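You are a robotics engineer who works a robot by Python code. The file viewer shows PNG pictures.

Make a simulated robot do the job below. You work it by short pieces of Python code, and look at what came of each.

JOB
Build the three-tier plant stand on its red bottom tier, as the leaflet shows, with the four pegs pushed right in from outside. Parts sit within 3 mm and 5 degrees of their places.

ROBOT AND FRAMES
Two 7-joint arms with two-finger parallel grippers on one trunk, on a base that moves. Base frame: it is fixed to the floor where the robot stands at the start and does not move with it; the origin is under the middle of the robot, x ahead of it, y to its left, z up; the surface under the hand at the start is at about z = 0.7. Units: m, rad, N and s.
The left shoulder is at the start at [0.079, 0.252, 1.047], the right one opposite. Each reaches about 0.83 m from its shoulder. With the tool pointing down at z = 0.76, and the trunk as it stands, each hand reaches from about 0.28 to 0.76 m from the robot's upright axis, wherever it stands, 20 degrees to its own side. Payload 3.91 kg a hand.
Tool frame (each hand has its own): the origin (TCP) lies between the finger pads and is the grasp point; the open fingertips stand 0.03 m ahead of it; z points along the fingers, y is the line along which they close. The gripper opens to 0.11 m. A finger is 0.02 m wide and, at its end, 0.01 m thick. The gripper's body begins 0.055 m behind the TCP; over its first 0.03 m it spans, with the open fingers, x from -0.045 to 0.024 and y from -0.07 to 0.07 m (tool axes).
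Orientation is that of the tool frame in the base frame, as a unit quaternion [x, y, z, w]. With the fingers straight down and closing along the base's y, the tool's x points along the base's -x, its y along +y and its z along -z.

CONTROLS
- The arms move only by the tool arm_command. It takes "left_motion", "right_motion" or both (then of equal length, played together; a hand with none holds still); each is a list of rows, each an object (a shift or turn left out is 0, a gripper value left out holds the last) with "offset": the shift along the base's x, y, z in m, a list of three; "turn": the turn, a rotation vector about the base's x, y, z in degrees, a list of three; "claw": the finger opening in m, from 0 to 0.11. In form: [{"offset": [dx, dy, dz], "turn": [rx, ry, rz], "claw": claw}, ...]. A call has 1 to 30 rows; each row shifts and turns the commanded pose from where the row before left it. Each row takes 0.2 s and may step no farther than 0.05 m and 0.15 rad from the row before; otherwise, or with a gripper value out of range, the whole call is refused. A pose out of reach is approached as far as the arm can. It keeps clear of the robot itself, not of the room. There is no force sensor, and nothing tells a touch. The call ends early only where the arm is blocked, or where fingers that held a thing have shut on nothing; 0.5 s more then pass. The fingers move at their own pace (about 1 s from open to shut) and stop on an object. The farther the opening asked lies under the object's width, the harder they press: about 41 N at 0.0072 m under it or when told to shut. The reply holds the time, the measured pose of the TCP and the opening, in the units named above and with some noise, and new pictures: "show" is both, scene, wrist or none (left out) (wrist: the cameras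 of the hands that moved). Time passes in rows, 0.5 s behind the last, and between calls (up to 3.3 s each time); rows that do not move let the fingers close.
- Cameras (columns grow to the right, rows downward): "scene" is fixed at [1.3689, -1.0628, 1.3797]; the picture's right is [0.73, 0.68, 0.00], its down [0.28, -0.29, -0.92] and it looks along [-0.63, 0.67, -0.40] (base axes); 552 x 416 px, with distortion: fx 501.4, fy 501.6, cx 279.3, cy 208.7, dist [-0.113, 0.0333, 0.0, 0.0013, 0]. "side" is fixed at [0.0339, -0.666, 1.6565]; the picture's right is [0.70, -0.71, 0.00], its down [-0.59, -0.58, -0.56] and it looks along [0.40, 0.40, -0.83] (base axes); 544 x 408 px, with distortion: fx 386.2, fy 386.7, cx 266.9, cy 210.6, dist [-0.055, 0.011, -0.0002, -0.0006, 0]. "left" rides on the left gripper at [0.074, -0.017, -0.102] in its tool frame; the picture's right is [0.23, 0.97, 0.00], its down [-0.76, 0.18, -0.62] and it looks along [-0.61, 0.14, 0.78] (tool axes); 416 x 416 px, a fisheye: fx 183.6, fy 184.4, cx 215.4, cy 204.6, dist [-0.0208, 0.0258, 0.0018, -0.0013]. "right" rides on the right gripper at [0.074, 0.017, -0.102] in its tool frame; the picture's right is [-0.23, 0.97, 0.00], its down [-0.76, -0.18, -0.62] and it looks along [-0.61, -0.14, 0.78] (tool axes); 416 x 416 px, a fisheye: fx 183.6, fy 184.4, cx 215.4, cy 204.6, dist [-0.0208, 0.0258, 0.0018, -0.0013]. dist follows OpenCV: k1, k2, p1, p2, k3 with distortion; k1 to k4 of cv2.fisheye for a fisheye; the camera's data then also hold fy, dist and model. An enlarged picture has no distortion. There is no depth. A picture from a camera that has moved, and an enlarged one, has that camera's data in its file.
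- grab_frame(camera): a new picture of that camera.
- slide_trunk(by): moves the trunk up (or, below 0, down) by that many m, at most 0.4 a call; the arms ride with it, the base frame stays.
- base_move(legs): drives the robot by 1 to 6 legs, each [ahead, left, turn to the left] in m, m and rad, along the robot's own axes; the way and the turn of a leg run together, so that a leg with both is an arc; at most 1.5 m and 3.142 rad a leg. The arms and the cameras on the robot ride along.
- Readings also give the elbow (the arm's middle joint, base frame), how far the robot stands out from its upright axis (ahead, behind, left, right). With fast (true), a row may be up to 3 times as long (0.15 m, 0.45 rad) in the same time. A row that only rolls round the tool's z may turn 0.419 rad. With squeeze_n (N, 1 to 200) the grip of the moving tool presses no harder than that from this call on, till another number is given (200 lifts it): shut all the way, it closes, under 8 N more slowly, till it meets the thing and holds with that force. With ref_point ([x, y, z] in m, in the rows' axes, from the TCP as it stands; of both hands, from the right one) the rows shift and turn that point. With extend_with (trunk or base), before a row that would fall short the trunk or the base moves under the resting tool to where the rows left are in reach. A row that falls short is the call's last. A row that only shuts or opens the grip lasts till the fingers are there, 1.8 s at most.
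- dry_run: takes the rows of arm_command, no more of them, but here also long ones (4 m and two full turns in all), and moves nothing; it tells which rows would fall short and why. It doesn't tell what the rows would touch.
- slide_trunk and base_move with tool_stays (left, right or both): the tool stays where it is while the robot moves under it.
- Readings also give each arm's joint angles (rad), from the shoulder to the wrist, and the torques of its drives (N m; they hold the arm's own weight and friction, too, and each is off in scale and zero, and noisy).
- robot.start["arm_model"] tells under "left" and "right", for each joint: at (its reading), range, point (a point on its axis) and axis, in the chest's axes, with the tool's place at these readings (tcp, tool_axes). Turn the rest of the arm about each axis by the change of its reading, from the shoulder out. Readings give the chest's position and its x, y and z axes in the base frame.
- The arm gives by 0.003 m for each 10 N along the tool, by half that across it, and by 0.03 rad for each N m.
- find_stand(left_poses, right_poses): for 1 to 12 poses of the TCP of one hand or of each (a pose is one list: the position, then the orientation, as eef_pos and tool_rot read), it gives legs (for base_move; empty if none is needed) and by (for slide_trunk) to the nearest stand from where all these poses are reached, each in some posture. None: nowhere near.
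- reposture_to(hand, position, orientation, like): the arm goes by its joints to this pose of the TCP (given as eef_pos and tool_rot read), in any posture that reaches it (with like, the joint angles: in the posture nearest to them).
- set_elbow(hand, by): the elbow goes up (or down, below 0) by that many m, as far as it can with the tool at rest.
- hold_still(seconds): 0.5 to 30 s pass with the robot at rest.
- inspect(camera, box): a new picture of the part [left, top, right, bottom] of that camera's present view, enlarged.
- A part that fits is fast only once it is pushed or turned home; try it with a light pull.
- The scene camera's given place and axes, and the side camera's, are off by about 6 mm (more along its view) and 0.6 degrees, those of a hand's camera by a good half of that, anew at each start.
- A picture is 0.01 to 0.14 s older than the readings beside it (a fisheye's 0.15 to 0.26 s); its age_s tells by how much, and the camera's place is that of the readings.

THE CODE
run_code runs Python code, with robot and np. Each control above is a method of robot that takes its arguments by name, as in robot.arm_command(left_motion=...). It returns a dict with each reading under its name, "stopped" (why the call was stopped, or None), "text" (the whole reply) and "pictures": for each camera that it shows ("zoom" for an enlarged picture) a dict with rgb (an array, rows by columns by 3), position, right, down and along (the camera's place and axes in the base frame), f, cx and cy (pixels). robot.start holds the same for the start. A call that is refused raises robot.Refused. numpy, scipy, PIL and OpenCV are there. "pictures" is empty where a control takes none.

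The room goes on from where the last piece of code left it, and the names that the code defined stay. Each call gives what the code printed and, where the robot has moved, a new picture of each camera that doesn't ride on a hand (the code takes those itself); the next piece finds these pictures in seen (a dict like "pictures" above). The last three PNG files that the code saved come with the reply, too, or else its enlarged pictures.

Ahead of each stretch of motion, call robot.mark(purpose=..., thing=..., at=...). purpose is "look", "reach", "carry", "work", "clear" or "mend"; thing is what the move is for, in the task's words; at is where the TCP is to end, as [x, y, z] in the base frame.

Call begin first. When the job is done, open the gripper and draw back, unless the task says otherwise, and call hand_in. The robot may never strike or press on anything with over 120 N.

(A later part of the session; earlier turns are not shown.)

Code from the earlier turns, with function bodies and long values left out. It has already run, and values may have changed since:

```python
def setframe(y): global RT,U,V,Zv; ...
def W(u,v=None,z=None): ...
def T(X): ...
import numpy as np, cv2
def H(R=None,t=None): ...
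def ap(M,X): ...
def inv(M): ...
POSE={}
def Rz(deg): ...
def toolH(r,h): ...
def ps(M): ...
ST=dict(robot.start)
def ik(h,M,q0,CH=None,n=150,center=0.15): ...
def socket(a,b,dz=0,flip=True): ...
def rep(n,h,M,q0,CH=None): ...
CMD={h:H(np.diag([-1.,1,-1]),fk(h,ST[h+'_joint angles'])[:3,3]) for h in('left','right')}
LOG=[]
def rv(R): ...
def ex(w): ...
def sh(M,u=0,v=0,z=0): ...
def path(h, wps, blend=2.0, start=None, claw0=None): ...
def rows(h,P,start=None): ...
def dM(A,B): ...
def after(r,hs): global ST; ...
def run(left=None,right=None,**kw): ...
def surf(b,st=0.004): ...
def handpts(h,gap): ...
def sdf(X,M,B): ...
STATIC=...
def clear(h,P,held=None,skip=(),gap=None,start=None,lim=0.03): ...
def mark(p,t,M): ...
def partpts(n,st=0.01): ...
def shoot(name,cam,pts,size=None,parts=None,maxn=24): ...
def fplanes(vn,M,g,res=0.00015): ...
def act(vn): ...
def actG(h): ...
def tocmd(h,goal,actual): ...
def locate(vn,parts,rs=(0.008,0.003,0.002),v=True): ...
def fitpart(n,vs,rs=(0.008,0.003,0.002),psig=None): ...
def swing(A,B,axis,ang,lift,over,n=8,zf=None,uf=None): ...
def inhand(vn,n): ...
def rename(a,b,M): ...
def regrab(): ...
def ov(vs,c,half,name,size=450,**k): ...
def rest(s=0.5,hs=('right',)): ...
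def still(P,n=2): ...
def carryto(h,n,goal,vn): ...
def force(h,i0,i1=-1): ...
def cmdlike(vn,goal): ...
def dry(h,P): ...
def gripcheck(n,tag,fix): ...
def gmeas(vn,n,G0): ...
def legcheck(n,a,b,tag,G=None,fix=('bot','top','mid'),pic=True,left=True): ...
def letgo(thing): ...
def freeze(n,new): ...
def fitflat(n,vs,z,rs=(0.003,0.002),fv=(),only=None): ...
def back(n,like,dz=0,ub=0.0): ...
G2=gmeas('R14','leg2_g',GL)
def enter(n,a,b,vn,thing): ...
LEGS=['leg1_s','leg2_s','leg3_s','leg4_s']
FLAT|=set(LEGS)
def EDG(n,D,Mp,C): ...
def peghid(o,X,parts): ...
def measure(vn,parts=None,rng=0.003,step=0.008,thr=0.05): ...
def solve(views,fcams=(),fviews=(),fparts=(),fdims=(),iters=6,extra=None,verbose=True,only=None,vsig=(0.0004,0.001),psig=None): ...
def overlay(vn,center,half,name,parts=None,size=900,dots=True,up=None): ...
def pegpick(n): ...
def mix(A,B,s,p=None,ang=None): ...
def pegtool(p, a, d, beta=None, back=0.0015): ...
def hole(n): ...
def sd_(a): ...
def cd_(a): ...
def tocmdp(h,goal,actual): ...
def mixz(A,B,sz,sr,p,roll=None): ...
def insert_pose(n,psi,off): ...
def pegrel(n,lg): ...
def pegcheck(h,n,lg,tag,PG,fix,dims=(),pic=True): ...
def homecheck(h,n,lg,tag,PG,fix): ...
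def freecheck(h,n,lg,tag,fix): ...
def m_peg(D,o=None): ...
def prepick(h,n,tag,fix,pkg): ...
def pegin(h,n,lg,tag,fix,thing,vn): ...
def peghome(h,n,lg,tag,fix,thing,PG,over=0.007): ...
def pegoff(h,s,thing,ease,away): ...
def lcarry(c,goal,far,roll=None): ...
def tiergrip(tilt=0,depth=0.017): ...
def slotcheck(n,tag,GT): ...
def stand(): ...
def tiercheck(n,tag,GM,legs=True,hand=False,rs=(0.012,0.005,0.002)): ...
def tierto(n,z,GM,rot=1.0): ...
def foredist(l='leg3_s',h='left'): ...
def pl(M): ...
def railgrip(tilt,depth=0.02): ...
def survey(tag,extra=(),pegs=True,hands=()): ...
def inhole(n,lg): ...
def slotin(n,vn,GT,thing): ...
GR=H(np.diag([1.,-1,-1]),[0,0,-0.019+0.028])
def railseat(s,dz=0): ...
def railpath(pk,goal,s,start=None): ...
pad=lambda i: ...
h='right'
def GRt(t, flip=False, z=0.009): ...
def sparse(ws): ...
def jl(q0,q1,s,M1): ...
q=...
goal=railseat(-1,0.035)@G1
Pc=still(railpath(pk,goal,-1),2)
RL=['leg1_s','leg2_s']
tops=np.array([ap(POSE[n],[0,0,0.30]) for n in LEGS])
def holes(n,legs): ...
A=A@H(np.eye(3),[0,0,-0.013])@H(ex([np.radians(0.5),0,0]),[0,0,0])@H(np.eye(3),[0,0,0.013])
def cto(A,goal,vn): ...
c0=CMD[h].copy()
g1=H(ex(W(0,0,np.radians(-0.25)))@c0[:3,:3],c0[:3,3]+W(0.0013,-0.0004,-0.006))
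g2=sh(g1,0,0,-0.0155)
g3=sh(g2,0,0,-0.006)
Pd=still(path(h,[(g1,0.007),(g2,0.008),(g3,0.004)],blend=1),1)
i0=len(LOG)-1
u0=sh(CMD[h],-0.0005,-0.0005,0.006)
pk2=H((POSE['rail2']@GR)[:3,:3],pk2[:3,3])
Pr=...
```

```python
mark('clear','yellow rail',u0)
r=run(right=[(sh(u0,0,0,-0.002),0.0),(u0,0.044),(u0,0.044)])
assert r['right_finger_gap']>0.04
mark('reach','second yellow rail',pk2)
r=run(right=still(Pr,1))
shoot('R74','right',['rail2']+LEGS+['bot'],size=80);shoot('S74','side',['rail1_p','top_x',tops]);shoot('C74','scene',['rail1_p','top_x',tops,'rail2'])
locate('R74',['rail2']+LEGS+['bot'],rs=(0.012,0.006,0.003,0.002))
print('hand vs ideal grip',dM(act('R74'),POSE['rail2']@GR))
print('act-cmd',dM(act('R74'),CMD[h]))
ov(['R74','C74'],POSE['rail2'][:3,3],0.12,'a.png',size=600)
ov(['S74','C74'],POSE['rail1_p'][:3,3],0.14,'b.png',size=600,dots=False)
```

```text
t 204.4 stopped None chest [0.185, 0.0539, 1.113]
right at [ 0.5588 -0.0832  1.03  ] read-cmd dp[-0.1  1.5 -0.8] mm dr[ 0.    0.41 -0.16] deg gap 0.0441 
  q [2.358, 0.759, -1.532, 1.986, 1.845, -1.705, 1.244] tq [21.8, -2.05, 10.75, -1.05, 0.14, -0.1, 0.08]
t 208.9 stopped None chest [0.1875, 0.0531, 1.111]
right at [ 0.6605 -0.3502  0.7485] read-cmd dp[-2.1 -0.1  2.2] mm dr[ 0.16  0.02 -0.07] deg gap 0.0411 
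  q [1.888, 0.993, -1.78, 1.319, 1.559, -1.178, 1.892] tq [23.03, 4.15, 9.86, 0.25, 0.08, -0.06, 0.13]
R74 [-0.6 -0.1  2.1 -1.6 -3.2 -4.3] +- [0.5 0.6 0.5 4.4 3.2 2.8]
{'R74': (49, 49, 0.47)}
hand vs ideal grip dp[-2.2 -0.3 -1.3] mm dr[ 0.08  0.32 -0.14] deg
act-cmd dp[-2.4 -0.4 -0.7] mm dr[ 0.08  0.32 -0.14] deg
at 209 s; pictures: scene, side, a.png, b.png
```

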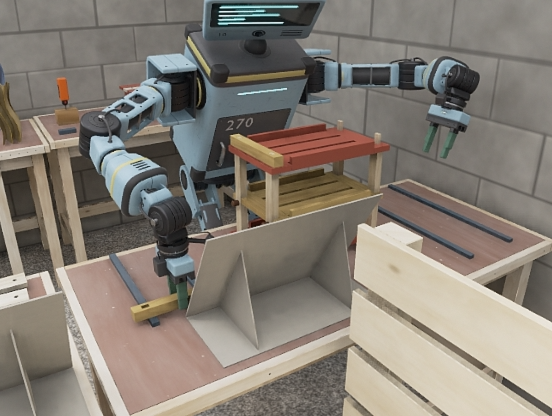

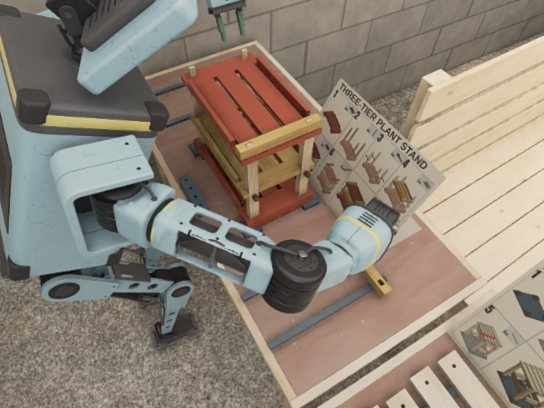

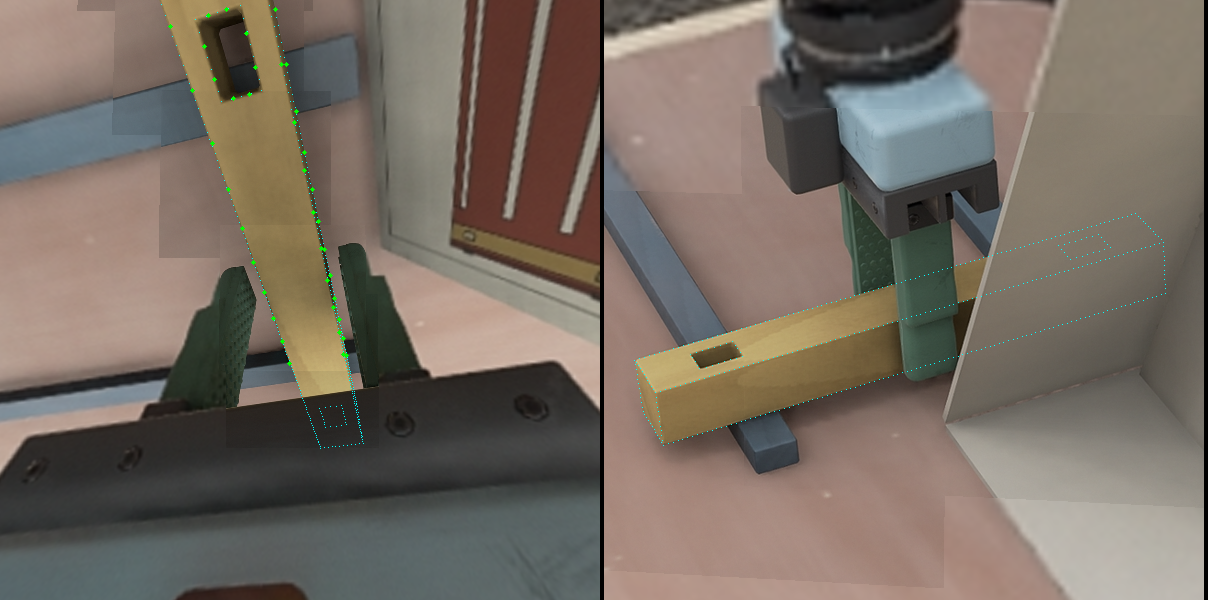

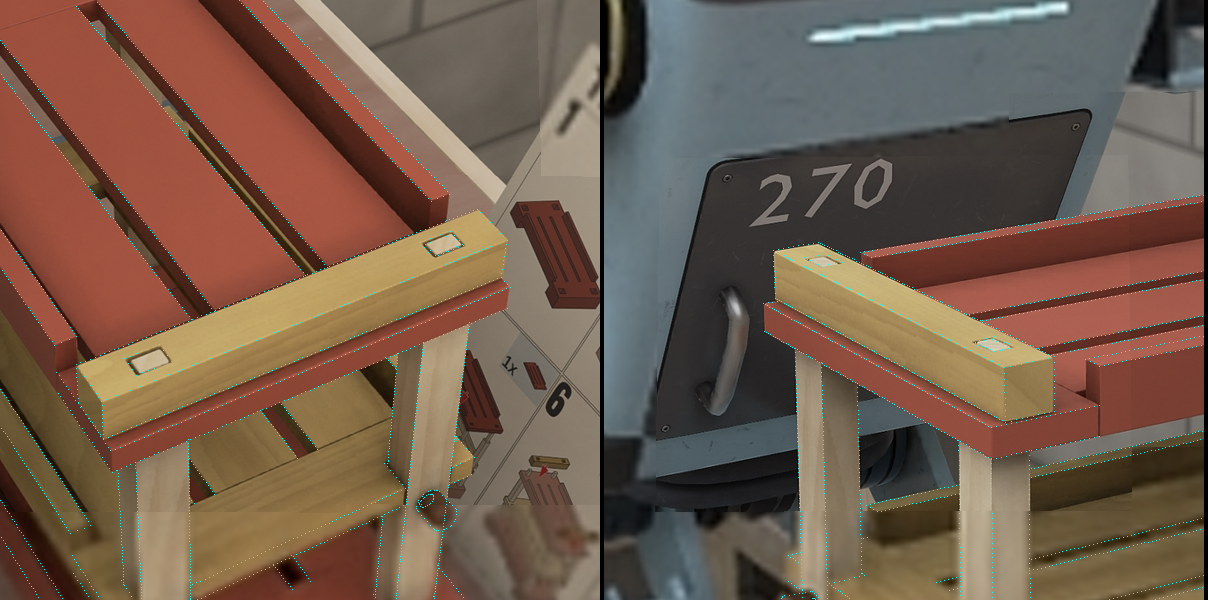

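```python
for n in ['top_x','rail1_p']:freeze(n,n+'_74a') if False else None
old={n:POSE[n].copy() for n in ['top_x','rail1_p']}
fitpart(['top_x','rail1_p'],['S74','C74'],rs=(0.005,0.003,0.002),psig=(0.001,0.02))
for n in old:print(n,dM(POSE[n],old[n]))
print('top vs bot',dM(POSE['top_x'],POSE['bot']),'rail',dM(POSE['rail1_p'],railseat(-1)))
r=run(right=[(sh(CMD[h],0.0015,0,0),0.0)]*3)
assert 0.021<r['right_finger_gap']<0.028
mark('carry','second yellow rail',railseat(1)@GR)
r=robot.slide_trunk(by=0.12);print(r['stopped'])
for hh in CMD:
    print(hh,dM(toolH(r,hh),CMD[hh]));CMD[hh]=toolH(r,hh)
after(r,['right','left']);print('left elbow',T(r['left_elbow']))
```

```text
top_x T[0.558  0.0795 0.9975] rot[ 0.01  0.06 -0.01] +- [0.  0.1 0.  0.3 0.4 0.4]
rail1_p T[ 0.5577 -0.0851  1.0237] rot[ -0.9    0.01 179.9 ] +- [0.1 0.1 0.1 4.7 1.6 1.2]
{'S74': (298, 306, 0.27), 'C74': (272, 284, 0.56)}
top_x dp[ 0.1 -0.2  0. ] mm dr[ 0.02 -0.01  0.03] deg
rail1_p dp[ 0.1 -0.4 -0.3] mm dr[-0.   -0.26 -0.22] deg
top vs bot dp[  0.3   0.4 252. ] mm dr[ 0.01  0.06 -0.09] deg rail dp[-0.5  0.1  0.2] mm dr[ 0.9  -0.01 -0.13] deg
t 209.5 stopped None chest [0.1874, 0.0532, 1.1111]
right at [ 0.6614 -0.3502  0.7476] read-cmd dp[-2.7 -0.1  1.3] mm dr[ 0.16  0.02 -0.07] deg gap 0.0247 
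  q [1.887, 0.99, -1.78, 1.314, 1.56, -1.178, 1.89] tq [21.91, 3.65, 9.18, 0.48, 0.15, 0.04, 0.12]
None
left dp[ -0.1  -0.8 117.7] mm dr[0.35 0.19 0.09] deg
right dp[ -1.    0.2 118.8] mm dr[-0.02  0.16 -0.23] deg
t 211.6 stopped None chest [0.1427, 0.0655, 1.2375]
right at [ 0.6631 -0.35    0.8651] read-cmd dp[0. 0. 0.] mm dr[0. 0. 0.] deg gap 0.0247 
  q [1.203, 0.77, -0.974, 1.026, 1.134, -1.468, 1.702] tq [24.65, 8.08, 8.73, 2.21, 0.12, -0.1, 0.03]
left at [0.6899 0.4292 1.0977] read-cmd dp[0. 0. 0.] mm dr[0. 0. 0.] deg gap 0.0546 
  q [1.667, 0.785, -1.152, 1.148, -1.436, 1.684, -1.187] tq [19.67, 1.11, 6.62, 0.43, 0.35, -0.13, 0.26]
left elbow [0.396  0.5694 1.2048]
at 212 s; pictures: scene, side
```

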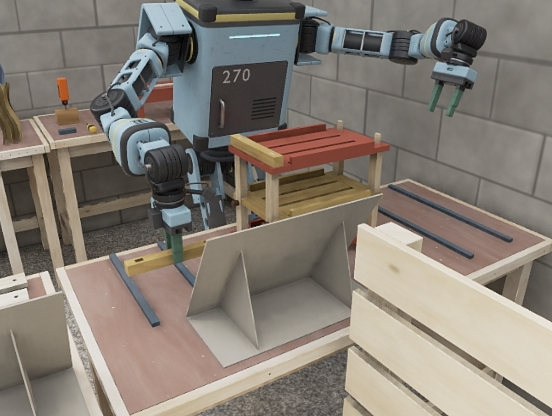

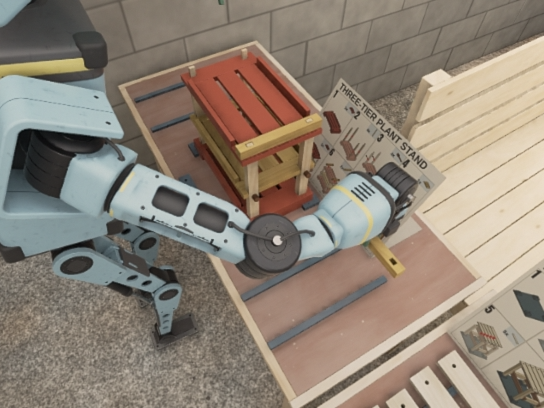

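```python
rename('rail2','rail2_l',actG(h)@inv(GR));FLAT.discard('rail2_l')
shoot('R75','right',['rail2_l']+LEGS+['bot'],size=70);shoot('S75','side',['rail2_l']);shoot('C75','scene',['rail2_l'])
locate('R75',LEGS+['bot','mid_y'],rs=(0.015,0.008,0.003,0.002))
POSE['rail2_l']=act('R75')@inv(GR)
fitpart('rail2_l',['R75','S75','C75'],rs=(0.008,0.003,0.002))
G2=inv(POSE['rail2_l'])@act('R75');G1m=inv(POSE['rail1_h'])@act('R71')
print('G2',ps(H(RT,[0,0,0])@G2),'G1',ps(H(RT,[0,0,0])@G1m));print('act-cmd',dM(act('R75'),CMD[h]))
goal=railseat(1,0.036)@G2;c0=CMD[h]
Pc=still(path(h,[(mix(c0,goal,0.4,[0.63,-0.32,1.01]),0.045),(mix(c0,goal,0.7,[0.595,-0.22,1.10]),0.045),(sh(goal,0,-0.012,0.028),0.045),(goal,0.012)],blend=2.5,claw0=0),2)
dry(h,Pc);clear(h,Pc,held=('rail',inv(G2)),skip=['rail2_l'],gap=0.026,lim=0.07)
sp=[Pc[i] for i in(3,6,9,12,15)]+[(goal,0),(sh(goal,0.005,0.008,0),0),(sh(goal,0.005,0.008,-0.045),0),(sh(goal,0,0,0.03),0)]
dry(h,sp)
for M,c in Pc:print(ps(M))
q=ST[h+'_joint angles']
for M,c in Pc:q=ik(h,M,q,n=25)[0]
rep('seat',h,sh(goal,0,0,-0.04),q)
```

```text
Traceback (most recent call last):
  File "code126", line 4, in <module>
    locate('R75',LEGS+['bot','mid_y'],rs=(0.015,0.008,0.003,0.002))
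    ~~~~~~^^^^^^^^^^^^^^^^^^^^^^^^^^^^^^^^^^^^^^^^^^^^^^^^^^^^^^^^^
  File "code18", line 21, in locate
    measure(vn,parts,rng=rg);solve([vn],fviews=[vn],vsig=(0.002,0.005),only=parts,verbose=v and rg==rs[-1],iters=4)
                             ~~~~~^^^^^^^^^^^^^^^^^^^^^^^^^^^^^^^^^^^^^^^^^^^^^^^^^^^^^^^^^^^^^^^^^^^^^^^^^^^^^^^^^
  File "code45", line 104, in solve
    r,pr=f(x);r0=np.r_[r,pr]
         ~^^^
  File "code45", line 101, in f
    return np.concatenate(r),np.array(pr)
           ~~~~~~~~~~~~~~^^^
ValueError: need at least one array to concatenate
at 212 s; pictures: 2161_zoom.png, 2163_zoom.png, 2164_zoom.png
```

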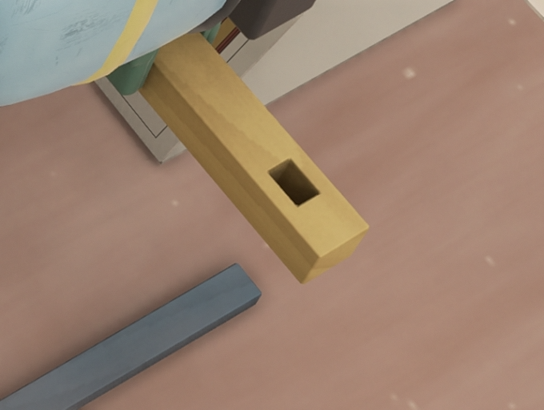

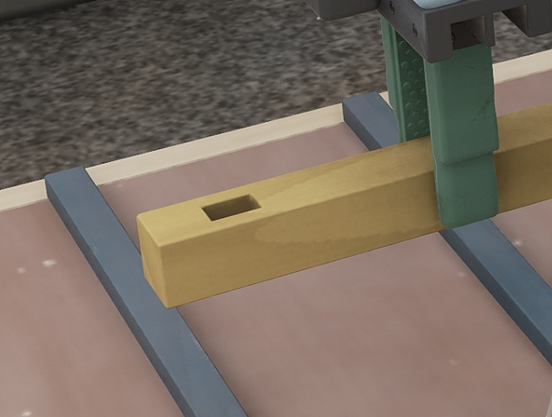

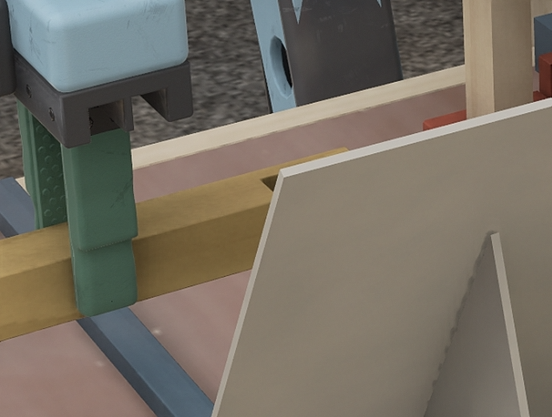

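```python
fitpart('rail2_l',['R75','S75','C75'],rs=(0.008,0.004))
for k in range(2):
    locate('R75',['rail2_l'],rs=(0.004,0.002),v=k==1)
    fitpart('rail2_l',['S75','C75'],rs=(0.004,0.002),psig=(0.002,0.02))
locate('R75',['rail2_l'],rs=(0.003,0.002))
G2=inv(POSE['rail2_l'])@act('R75');G1m=inv(POSE['rail1_h'])@act('R71')
print('G2',ps(H(RT,[0,0,0])@G2),'G1',ps(H(RT,[0,0,0])@G1m));print('act-cmd',dM(act('R75'),CMD[h]))
goal=railseat(1,0.036)@G2;c0=CMD[h]
Pc=still(path(h,[(mix(c0,goal,0.4,[0.63,-0.32,1.01]),0.045),(mix(c0,goal,0.7,[0.595,-0.22,1.10]),0.045),(sh(goal,0,-0.012,0.028),0.045),(goal,0.012)],blend=2.5,claw0=0),2)
dry(h,Pc);clear(h,Pc,held=('rail',inv(G2)),skip=['rail2_l'],gap=0.026,lim=0.07)
sp=[Pc[i] for i in(3,6,9,12,15)]+[(goal,0),(sh(goal,0.005,0.008,0),0),(sh(goal,0.005,0.008,-0.045),0),(sh(goal,0,0,0.03),0)]
dry(h,sp)
for M,c in Pc:print(ps(M))
q=ST[h+'_joint angles']
for M,c in Pc:q=ik(h,M,q,n=25)[0]
rep('seat',h,sh(goal,0,0,-0.04),q)
```

```text
rail2_l T[ 0.663  -0.3493  0.8545] rot[ 0.1   0.08 90.65] +- [0.1 0.1 0.1 2.4 6.  1.1]
{'R75': (22, 36, 1.52), 'S75': (38, 39, 0.38), 'C75': (49, 53, 0.46)}
rail2_l T[ 0.6626 -0.3494  0.8543] rot[ 0.58  0.23 90.96] +- [0.2 0.1 0.1 2.5 6.1 3.1]
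{'S75': (39, 39, 0.48), 'C75': (53, 53, 0.26)}
R75 [-0.6 -1.7  2.6 -1.  -1.5 -3.6] +- [0.5 0.6 0.6 4.6 3.9 3.3]
{'R75': (36, 36, 0.5)}
rail2_l T[ 0.6626 -0.3494  0.8543] rot[ 0.59  0.23 90.96] +- [0.2 0.1 0.1 2.5 6.1 3.1]
{'S75': (39, 39, 0.47), 'C75': (53, 53, 0.26)}
R75 [-0.6 -1.7  2.6 -1.1 -1.5 -3.6] +- [0.5 0.6 0.6 4.6 3.9 3.3]
{'R75': (36, 36, 0.5)}
G2 T[-0.0001  0.      0.0079] rot[179.77  -0.1   -0.06] G1 T[-0.     -0.0001  0.0067] rot[-178.92    0.28   -0.1 ]
act-cmd dp[-0.4  0.5 -2.9] mm dr[-0.11  0.2   0.18] deg
25 rows: every row is in reach
clear: {'held-leg3_s': (11, 22), 'held-leg4_s': (11, 22), 'held-top_x': (31, 22), 'fing-top_x': (40, 22), 'held-rail1_p': (41, 12), 'held-leg2_s': (42, 12), 'held-leg1_s': (42, 11), 'fing-rail1_p': (44, 12), 'fing-leg2_s': (53, 11), 'fing-leg4_s': (64, 22), 'fing-leg3_s': (64, 22)} ik 0.17 0.0
9 rows: every row is in reach
T[ 0.6616 -0.3486  0.8716] rot[-179.84    0.01   92.33]
T[ 0.6571 -0.3445  0.8912] rot[-179.86   -0.01   97.17]
T[ 0.65   -0.3381  0.9225] rot[-179.88   -0.04  104.9 ]
T[ 0.6424 -0.3312  0.9557] rot[-179.91   -0.07  113.08]
T[ 0.6346 -0.3225  0.9884] rot[-179.94   -0.09  121.27]
T[ 0.6256 -0.3051  1.019 ] rot[-179.98   -0.11  129.46]
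T[ 0.6154 -0.2784  1.0474] rot[179.98  -0.12 137.64]
T[ 0.6049 -0.2475  1.0742] rot[179.94  -0.13 145.69]
T[ 0.5966 -0.2124  1.0923] rot[179.91  -0.14 152.  ]
T[ 0.5911 -0.1719  1.0993] rot[179.89  -0.13 156.12]
T[ 0.5874 -0.1278  1.0991] rot[179.87  -0.13 158.77]
T[ 0.5838 -0.0836  1.0986] rot[179.86  -0.13 161.39]
T[ 0.5802 -0.0394  1.0982] rot[179.85  -0.13 164.01]
T[0.5766 0.0048 1.0977] rot[179.84  -0.13 166.63]
T[0.573  0.049  1.0973] rot[179.82  -0.12 169.25]
T[0.5693 0.0932 1.0968] rot[179.81  -0.12 171.87]
T[0.5657 0.1374 1.0964] rot[179.8   -0.12 174.49]
T[0.5621 0.1815 1.0959] rot[179.79  -0.11 177.1 ]
T[0.5593 0.2161 1.093 ] rot[179.78  -0.11 179.09]
T[0.558  0.2352 1.0859] rot[ 179.77   -0.1  -179.96]
T[0.5579 0.241  1.076 ] rot[ 179.77   -0.1  -179.87]
T[0.5579 0.2437 1.0696] rot[ 179.77   -0.1  -179.87]
T[0.5579 0.2446 1.0674] rot[ 179.77   -0.1  -179.87]
T[0.5579 0.2446 1.0674] rot[ 179.77   -0.1  -179.87]
T[0.5579 0.2446 1.0674] rot[ 179.77   -0.1  -179.87]
seat err 0.0000 margin 0.17 [ 1.81 -0.23 -1.62  1.1   1.59 -1.53  1.33] elb [ 0.46 -0.05  1.23] wr [0.56 0.24 1.22]
at 212 s; pictures: scene, side
```

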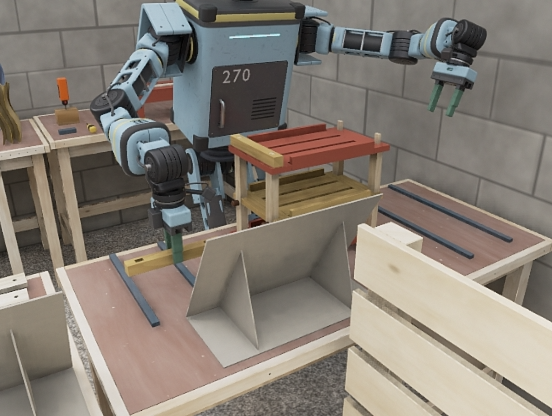

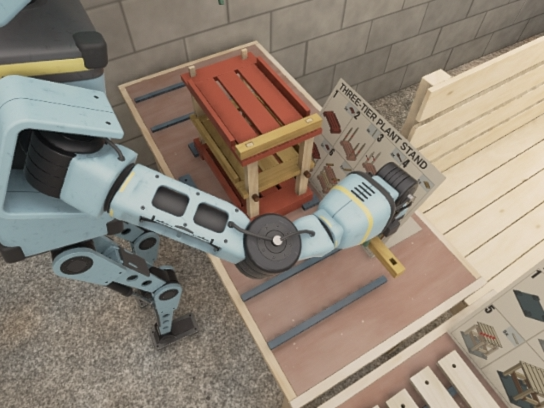

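```python
goal=railseat(1,0.038)@G2
Pc=still(path(h,[(mix(c0,goal,0.4,[0.63,-0.32,1.01]),0.045),(mix(c0,goal,0.7,[0.595,-0.22,1.10]),0.045),(sh(goal,0,-0.012,0.026),0.045),(goal,0.012)],blend=2.5,claw0=0),2)
assert dry(h,Pc)
mark('carry','second yellow rail',railseat(1)@G2)
r=run(right=Pc)
rename('rail2_l','rail2_h',actG(h)@inv(G2))
LL=['leg3_s','leg4_s']
def look2(tag,n,rs=(0.008,0.003,0.002),guess=True):
    R,S,C,L=[c+tag for c in 'RSCL']
    shoot(R,'right',[n,'top_x',tops]+LL,size=70);shoot(S,'side',[n,tops,'top_x']);shoot(C,'scene',[n,tops,'top_x']);shoot(L,'left',[n,tops,'top_x']+LL,size=70)
    for v in(R,L):
        try:locate(v,LEGS+['top_x','bot','rail1_p'],rs=(0.012,0.006,0.003,0.002))
        except Exception as e:print(v,'not located',e)
    g=act(R)@inv(G2);print('by grip',dM(g,railseat(1)))
    if guess:POSE[n]=g
    fitpart(n,[R,S,C,L],rs=rs)
    print('fit',dM(POSE[n],railseat(1)));holes(n,LL)
    ov([R,S,C,L],POSE[n][:3,3]-[0,0,0.02],0.13,'a.png',size=480)
look2('76','rail2_h',rs=(0.005,0.003,0.002))
```

```text
25 rows: every row is in reach
t 216.8 stopped None chest [0.1428, 0.0645, 1.2369]
right at [0.5578 0.2431 1.0689] read-cmd dp[-0.1 -1.5 -0.5] mm dr[0.08 0.17 0.15] deg gap 0.0247 
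  q [1.78, -0.237, -1.422, 1.101, 1.475, -1.691, 1.323] tq [25.81, 0.34, 10.04, 1.1, 0.12, -0.05, 0.15]
R76 [-0.6 -2.   1.  -0.4 -1.  -0.7] +- [0.2 0.3 0.1 1.  0.6 0.6]
{'R76': (159, 178, 0.44)}
L76 [ 0.7  0.3  1.2 -0.4  0.3 -0.1] +- [0.2 0.2 0.2 0.5 0.6 0.5]
{'L76': (181, 221, 0.53)}
by grip dp[-0.3 -1.4 37.1] mm dr[-0.09  0.13  0.15] deg
rail2_h T[0.5575 0.2428 1.0605] rot[  -1.33   -0.09 -179.76] +- [0.1 0.1 0.1 4.5 1.4 0.9]
{'R76': (36, 36, 0.37), 'S76': (16, 21, 0.84), 'C76': (64, 68, 0.54), 'L76': (45, 47, 0.58)}
fit dp[-0.3 -1.9 37. ] mm dr[1.33 0.1  0.05] deg
   leg3_s tenon top in hole frame (x,y mm; depth in) [ -0.6  -1.1 -11.2]
   leg4_s tenon top in hole frame (x,y mm; depth in) [ -0.1  -0.9 -11.2]
at 217 s; pictures: scene, side, a.png
```

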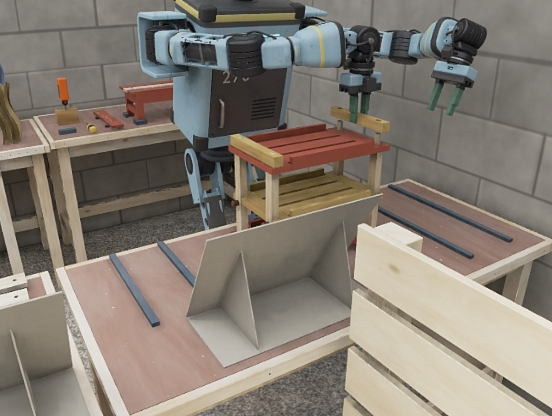

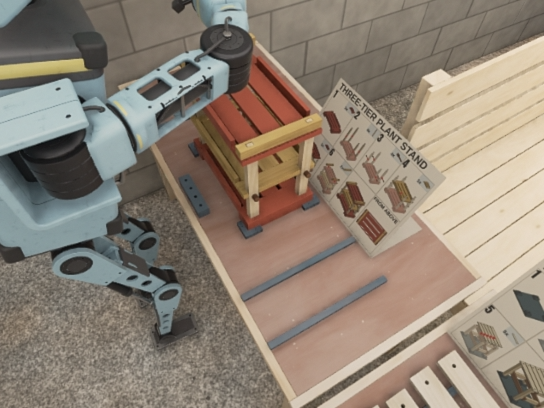

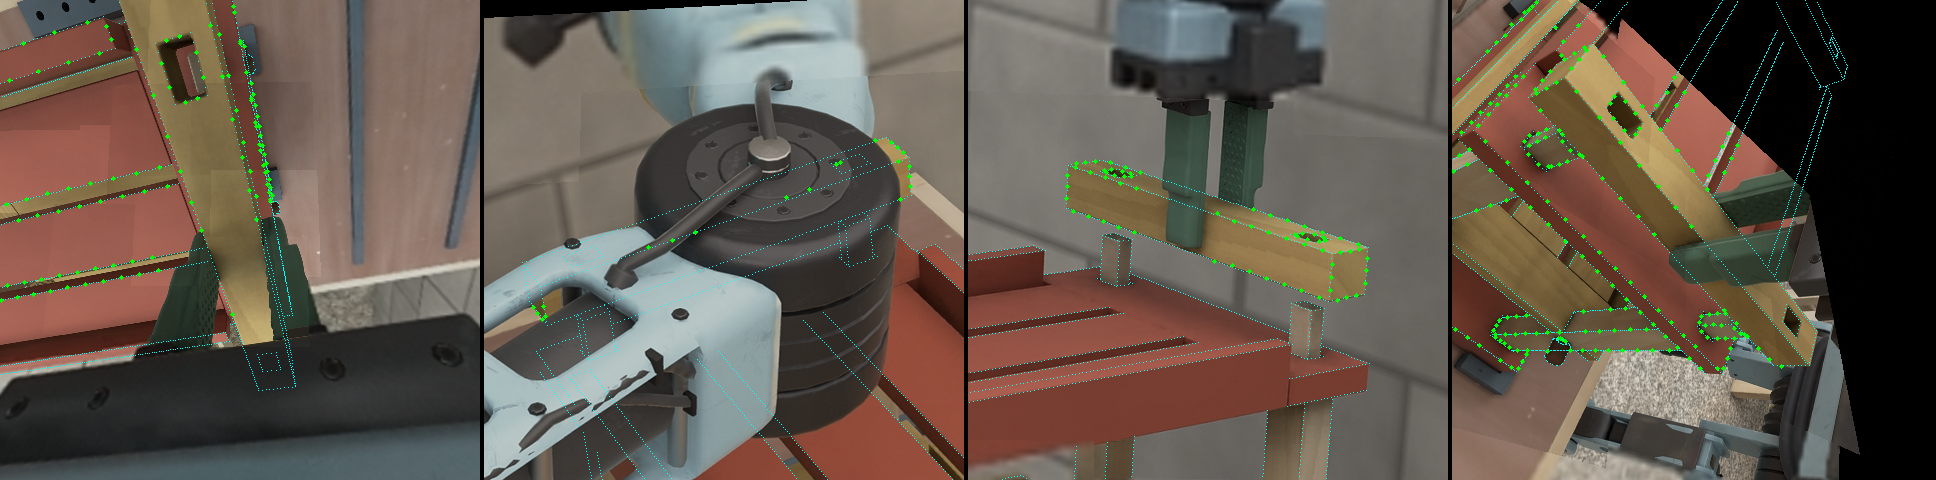

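```python
g1=sh(CMD[h],0.0007,0.0018,-0.006);g2=sh(g1,0,0,-0.0105)
Pd=still(path(h,[(g1,0.005),(g2,0.005)],blend=1),1);print(len(Pd))
i0=len(LOG)-1
r=run(right=Pd);print('force',force(h,i0))
rename('rail2_h','rail2_i',railseat(1,0.021))
look2('77','rail2_i',rs=(0.005,0.003,0.002))
```

```text
6
t 218.1 stopped None chest [0.143, 0.0645, 1.2368]
right at [0.5602 0.2461 1.054 ] read-cmd dp[ 1.6 -0.3  1.1] mm dr[-0.06  0.38  0.15] deg gap 0.0247 
  q [1.754, -0.246, -1.438, 1.084, 1.456, -1.67, 1.314] tq [26.17, -1.57, 10.24, 0.73, 0.12, 0.01, 0.0]
force [-0.1  0.6  0.6]
R77 [-1.2 -1.7 -0.6 -4.9  0.4  0.8] +- [0.2 0.3 0.2 1.4 0.7 0.8]
{'R77': (158, 163, 0.72)}
L77 [ 0.9 -0.7 -0.  -3.3 -0.1  1. ] +- [0.3 0.3 0.2 0.7 0.7 0.7]
{'L77': (158, 200, 0.48)}
by grip dp[ 0.7  0.5 22. ] mm dr[-0.15 -0.1   0.08] deg
rail2_i T[0.5583 0.2439 1.0447] rot[ -1.34   0.07 179.67] +- [0.1 0.1 0.1 5.2 1.6 1. ]
{'R77': (33, 35, 0.76), 'S77': (10, 23, 2.41), 'C77': (53, 67, 0.72), 'L77': (35, 40, 0.85)}
fit dp[ 0.6 -0.7 21.2] mm dr[ 1.34 -0.08 -0.52] deg
   leg3_s tenon top in hole frame (x,y mm; depth in) [0.4 0.5 4.8]
   leg4_s tenon top in hole frame (x,y mm; depth in) [ 0.8 -1.   4.3]
at 218 s; pictures: scene, side, a.png
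```

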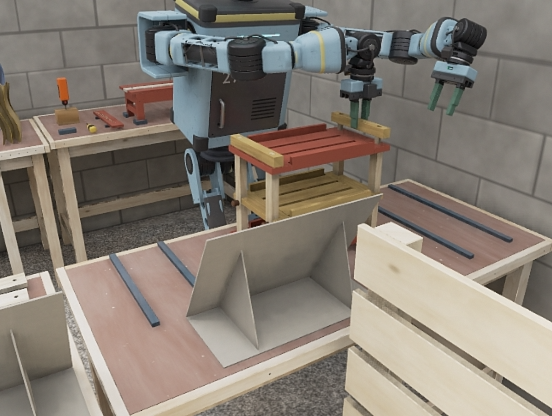

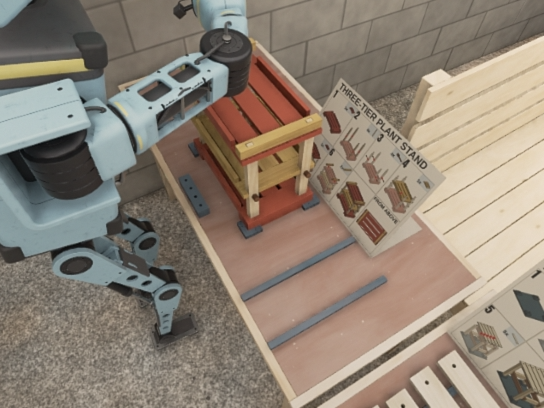

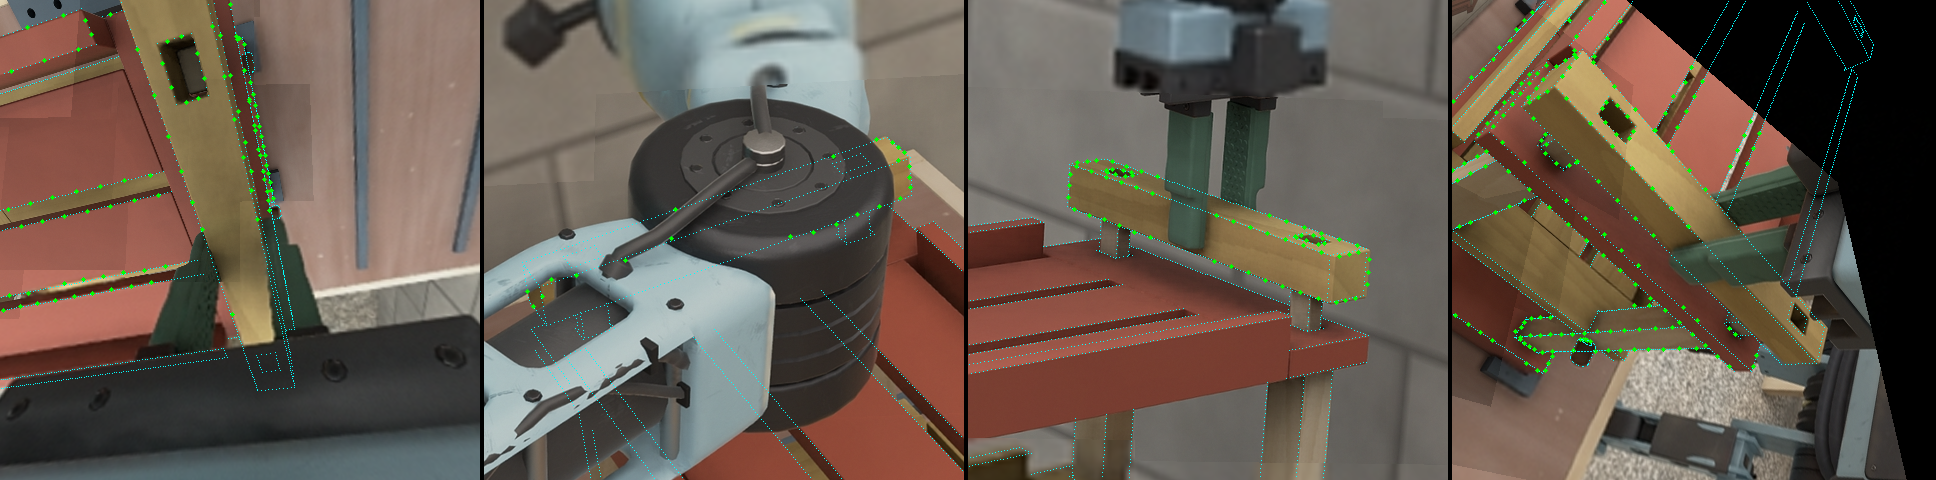

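```python
old={n:POSE[n].copy() for n in ['top_x','rail1_p']}
for n in old:freeze(n,n+'_76') if False else None
fitpart(['top_x'],['S77','C77'],rs=(0.006,0.003,0.002),psig=(0.002,0.02))
print('top moved',dM(POSE['top_x'],old['top_x']),'vs bot',dM(POSE['top_x'],POSE['bot']))
e=[0,0.165,0]
print('left end moved',np.round(T(ap(POSE['top_x'],e)-ap(old['top_x'],e))*1000,1))
for v in('R77','L77'):locate(v,['top_x'],rs=(0.006,0.003,0.002))
print('by grip',dM(act('R77')@inv(G2),railseat(1)))
fitpart('rail2_i',['R77','C77','L77'],rs=(0.005,0.003,0.002));print('fit',dM(POSE['rail2_i'],railseat(1)))
ov(['S77','C77'],POSE['top_x'][:3,3],0.22,'a.png',size=800)
```

```text
top_x T[0.5583 0.08   0.9974] rot[ 0.01  0.06 -0.07] +- [0.1 0.1 0.  0.3 0.5 0.5]
{'S77': (150, 150, 0.38), 'C77': (202, 206, 0.55)}
top moved dp[ 0.3  0.5 -0.1] mm dr[-0.01 -0.   -0.05] deg vs bot dp[  0.6   0.8 251.9] mm dr[ 0.01  0.06 -0.14] deg
left end moved [ 0.5  0.5 -0.1]
R77 [-0.7 -2.  -0.  -5.1  0.8  0.5] +- [0.4 0.5 0.4 3.3 2.2 1.5]
{'R77': (101, 104, 0.4)}
L77 [ 4.3 -2.1  2.9 -5.1  0.8 -2.9] +- [0.8 1.1 1.  3.2 2.7 2.6]
{'L77': (42, 66, 1.39)}
by grip dp[ 1.   1.  21.5] mm dr[-0.14 -0.11  0.1 ] deg
rail2_i T[0.5591 0.2448 1.0444] rot[ -1.43  -0.08 179.93] +- [0.2 0.1 0.1 5.  1.5 1. ]
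{'R77': (35, 35, 0.65), 'C77': (65, 70, 0.63), 'L77': (29, 32, 0.88)}
fit dp[ 1.3  0.1 21. ] mm dr[ 1.43  0.08 -0.26] deg
at 218 s; pictures: a.png
```

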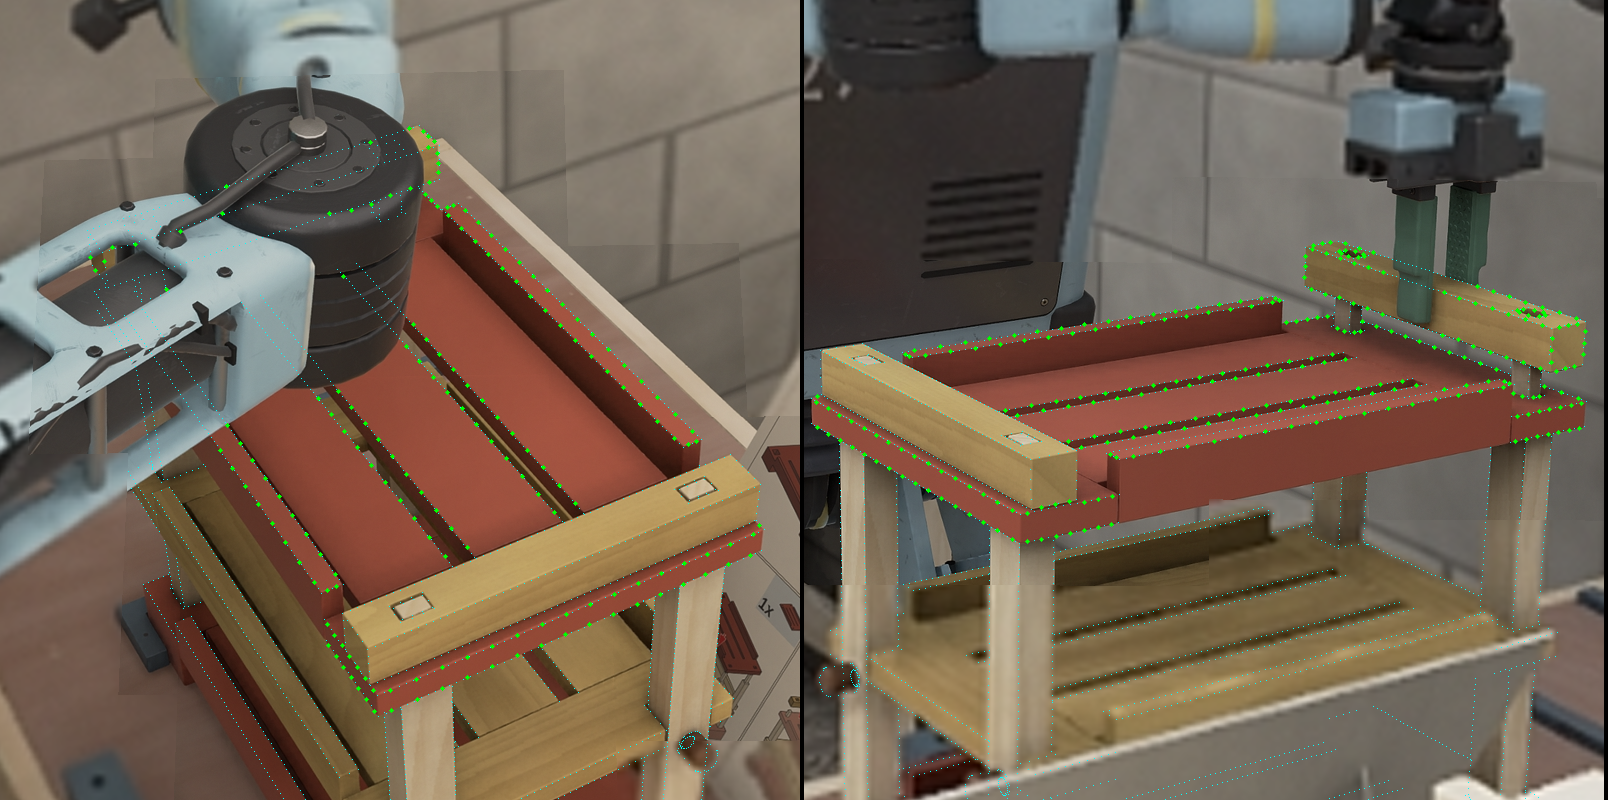

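```python
g1=sh(CMD[h],-0.0012,-0.0008,-0.006);g2=sh(g1,0,0,-0.015);g3=sh(g2,0,0,-0.005)
Pd=still(path(h,[(g1,0.007),(g2,0.008),(g3,0.004)],blend=1),1);print(len(Pd))
mark('work','second yellow rail',g2)
i0=len(LOG)-1
r=run(right=Pd);print('force',force(h,i0))
rename('rail2_i','rail2_p',railseat(1,0));rename('top_x','top_y',POSE['top_x'])
shoot('R78','right',['rail2_p','top_y',tops]+LL,size=70);shoot('S78','side',['rail1_p',tops,'top_y']);shoot('C78','scene',['rail2_p',tops,'top_y']);shoot('L78','left',['rail2_p',tops,'top_y']+LL,size=70)
fitpart(['top_y'],['S78','C78'],rs=(0.008,0.003,0.002),psig=(0.002,0.02))
print('top vs bot',dM(POSE['top_y'],POSE['bot']))
locate('R78',['top_y'],rs=(0.012,0.006,0.003,0.002));locate('L78',LEGS+['top_y','bot'],rs=(0.012,0.006,0.003,0.002))
POSE['rail2_p']=act('R78')@inv(G2);print('by grip',dM(POSE['rail2_p'],railseat(1)))
fitpart('rail2_p',['R78','C78','L78'],rs=(0.005,0.003,0.002));print('fit',dM(POSE['rail2_p'],railseat(1)))
ov(['R78','C78','L78'],POSE['rail2_p'][:3,3]-[0,0,0.02],0.13,'a.png',size=560)
```

```text
7
t 219.6 stopped None chest [0.1426, 0.0647, 1.2373]
right at [0.5584 0.2463 1.0335] read-cmd dp[1.  0.6 6.6] mm dr[-0.03  0.15  0.02] deg gap 0.0247 
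  q [1.716, -0.243, -1.459, 1.091, 1.428, -1.642, 1.316] tq [19.95, -1.04, 5.77, 0.51, 0.06, 0.02, 0.07]
force [  0.1   0.1 -15.2]
top_y T[0.5582 0.0796 0.9975] rot[ 0.04  0.06 -0.  ] +- [0.1 0.1 0.  0.5 0.5 0.6]
{'S78': (143, 146, 0.36), 'C78': (167, 183, 0.67)}
top vs bot dp[  0.4   0.5 251.9] mm dr[ 0.04  0.06 -0.08] deg
R78 [ 0.  -0.2  0.9 -5.   2.9 -0.1] +- [0.3 0.4 0.3 2.6 2.1 1.1]
{'R78': (100, 100, 0.29)}
L78 [-0.1 -2.2  1.1 -0.9  1.8  2.9] +- [0.3 0.4 0.3 0.7 0.8 0.8]
{'L78': (149, 182, 0.62)}
by grip dp[-0.4  0.6  0.5] mm dr[-0.09 -0.24  0.13] deg
rail2_p T[0.5577 0.245  1.0235] rot[  -1.14   -0.06 -179.73] +- [0.1 0.1 0.1 4.7 1.5 0.9]
{'R78': (34, 36, 0.37), 'C78': (60, 68, 0.72), 'L78': (39, 41, 0.27)}
fit dp[-0.1  0.3  0.1] mm dr[1.14 0.06 0.08] deg
at 220 s; pictures: scene, side, a.png
```

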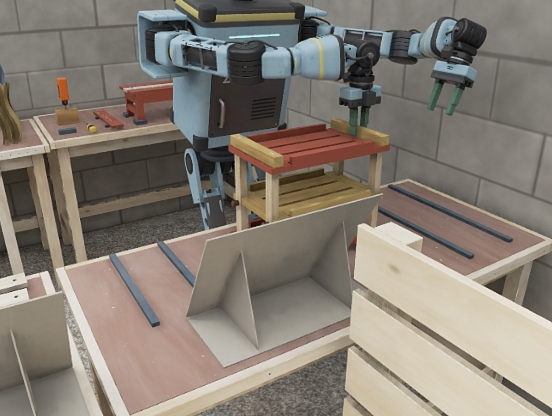

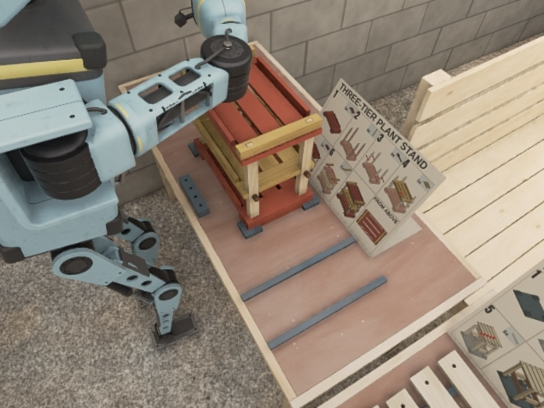

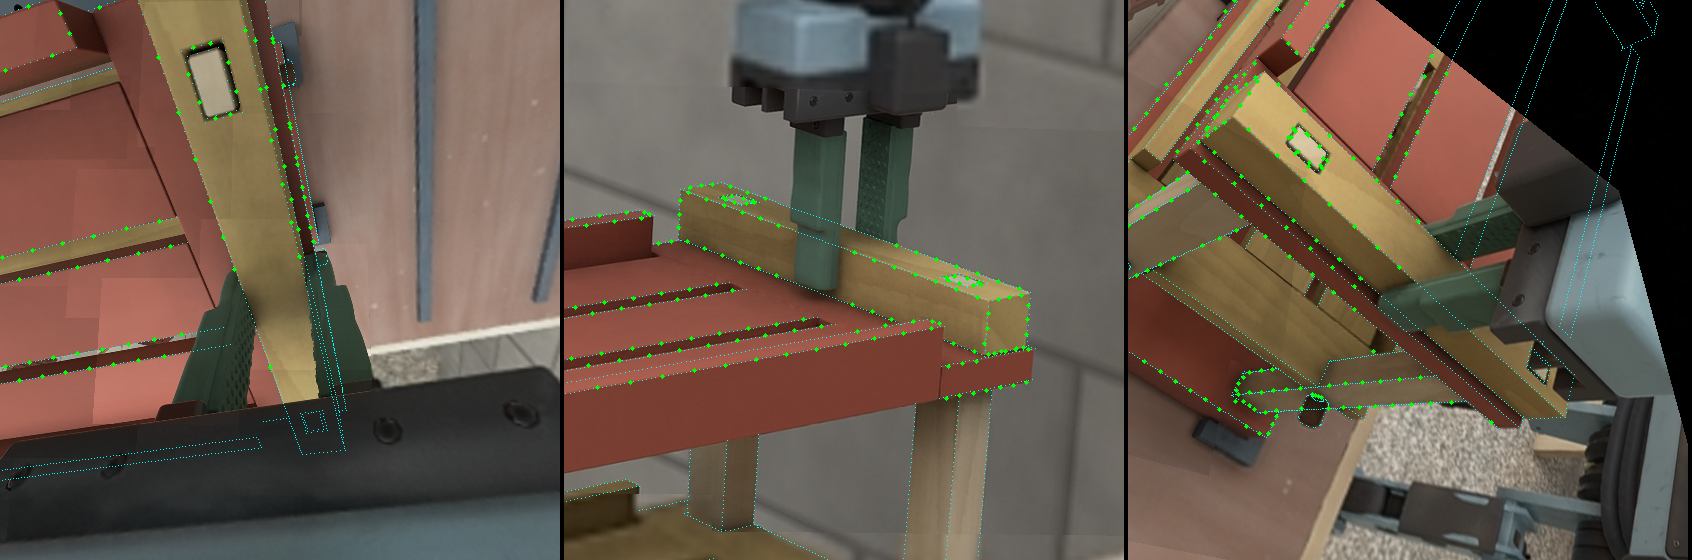

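```python
u0=sh(CMD[h],0,0,0.0055)
fin=H(Rz(15)@u0[:3,:3],W(0.50,-0.43,1.02))
Pw=still(path(h,[(sh(u0,0,0,0.055),0.025,0.05),(mix(u0,fin,0.65,[0.52,-0.2,1.10]),0.048,0.07),(fin,0.048,0.08)],blend=2.5,start=u0,claw0=0.05),1)
assert dry(h,[(u0,0.05)]+Pw);clear(h,Pw,start=u0,lim=0.04)
for M,c in Pw[:7]:print(ps(M),round(c,3))
mark('clear','second yellow rail',fin)
r=run(right=[(sh(u0,0,0,-0.002),0.0),(u0,0.05),(u0,0.05)])
```

```text
22 rows: every row is in reach
clear: {'fing-top_y': (7, 0), 'fing-rail2_p': (12, 1)} ik 0.16 0.0
T[0.5574 0.2456 1.037 ] rot[ 179.77   -0.1  -179.87] 0.05
T[0.5574 0.2456 1.0507] rot[ 179.77   -0.1  -179.87] 0.05
T[0.557  0.2414 1.0707] rot[ 179.77   -0.1  -179.77] 0.05
T[0.5553 0.2205 1.0843] rot[ 179.77   -0.1  -179.32] 0.051
T[0.5521 0.1822 1.0892] rot[ 179.77   -0.1  -178.48] 0.053
T[0.5482 0.1365 1.0905] rot[ 179.77   -0.1  -177.48] 0.055
T[0.5444 0.0908 1.0918] rot[ 179.77   -0.1  -176.48] 0.057
t 220.4 stopped None chest [0.1427, 0.0651, 1.2367]
right at [0.5585 0.2462 1.0341] read-cmd dp[1.1 0.5 1.7] mm dr[-0.03  0.15  0.02] deg gap 0.0498 
  q [1.719, -0.241, -1.457, 1.096, 1.428, -1.648, 1.319] tq [25.51, -0.54, 10.0, 0.86, 0.18, -0.01, 0.02]
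at 220 s; pictures: scene, side
```

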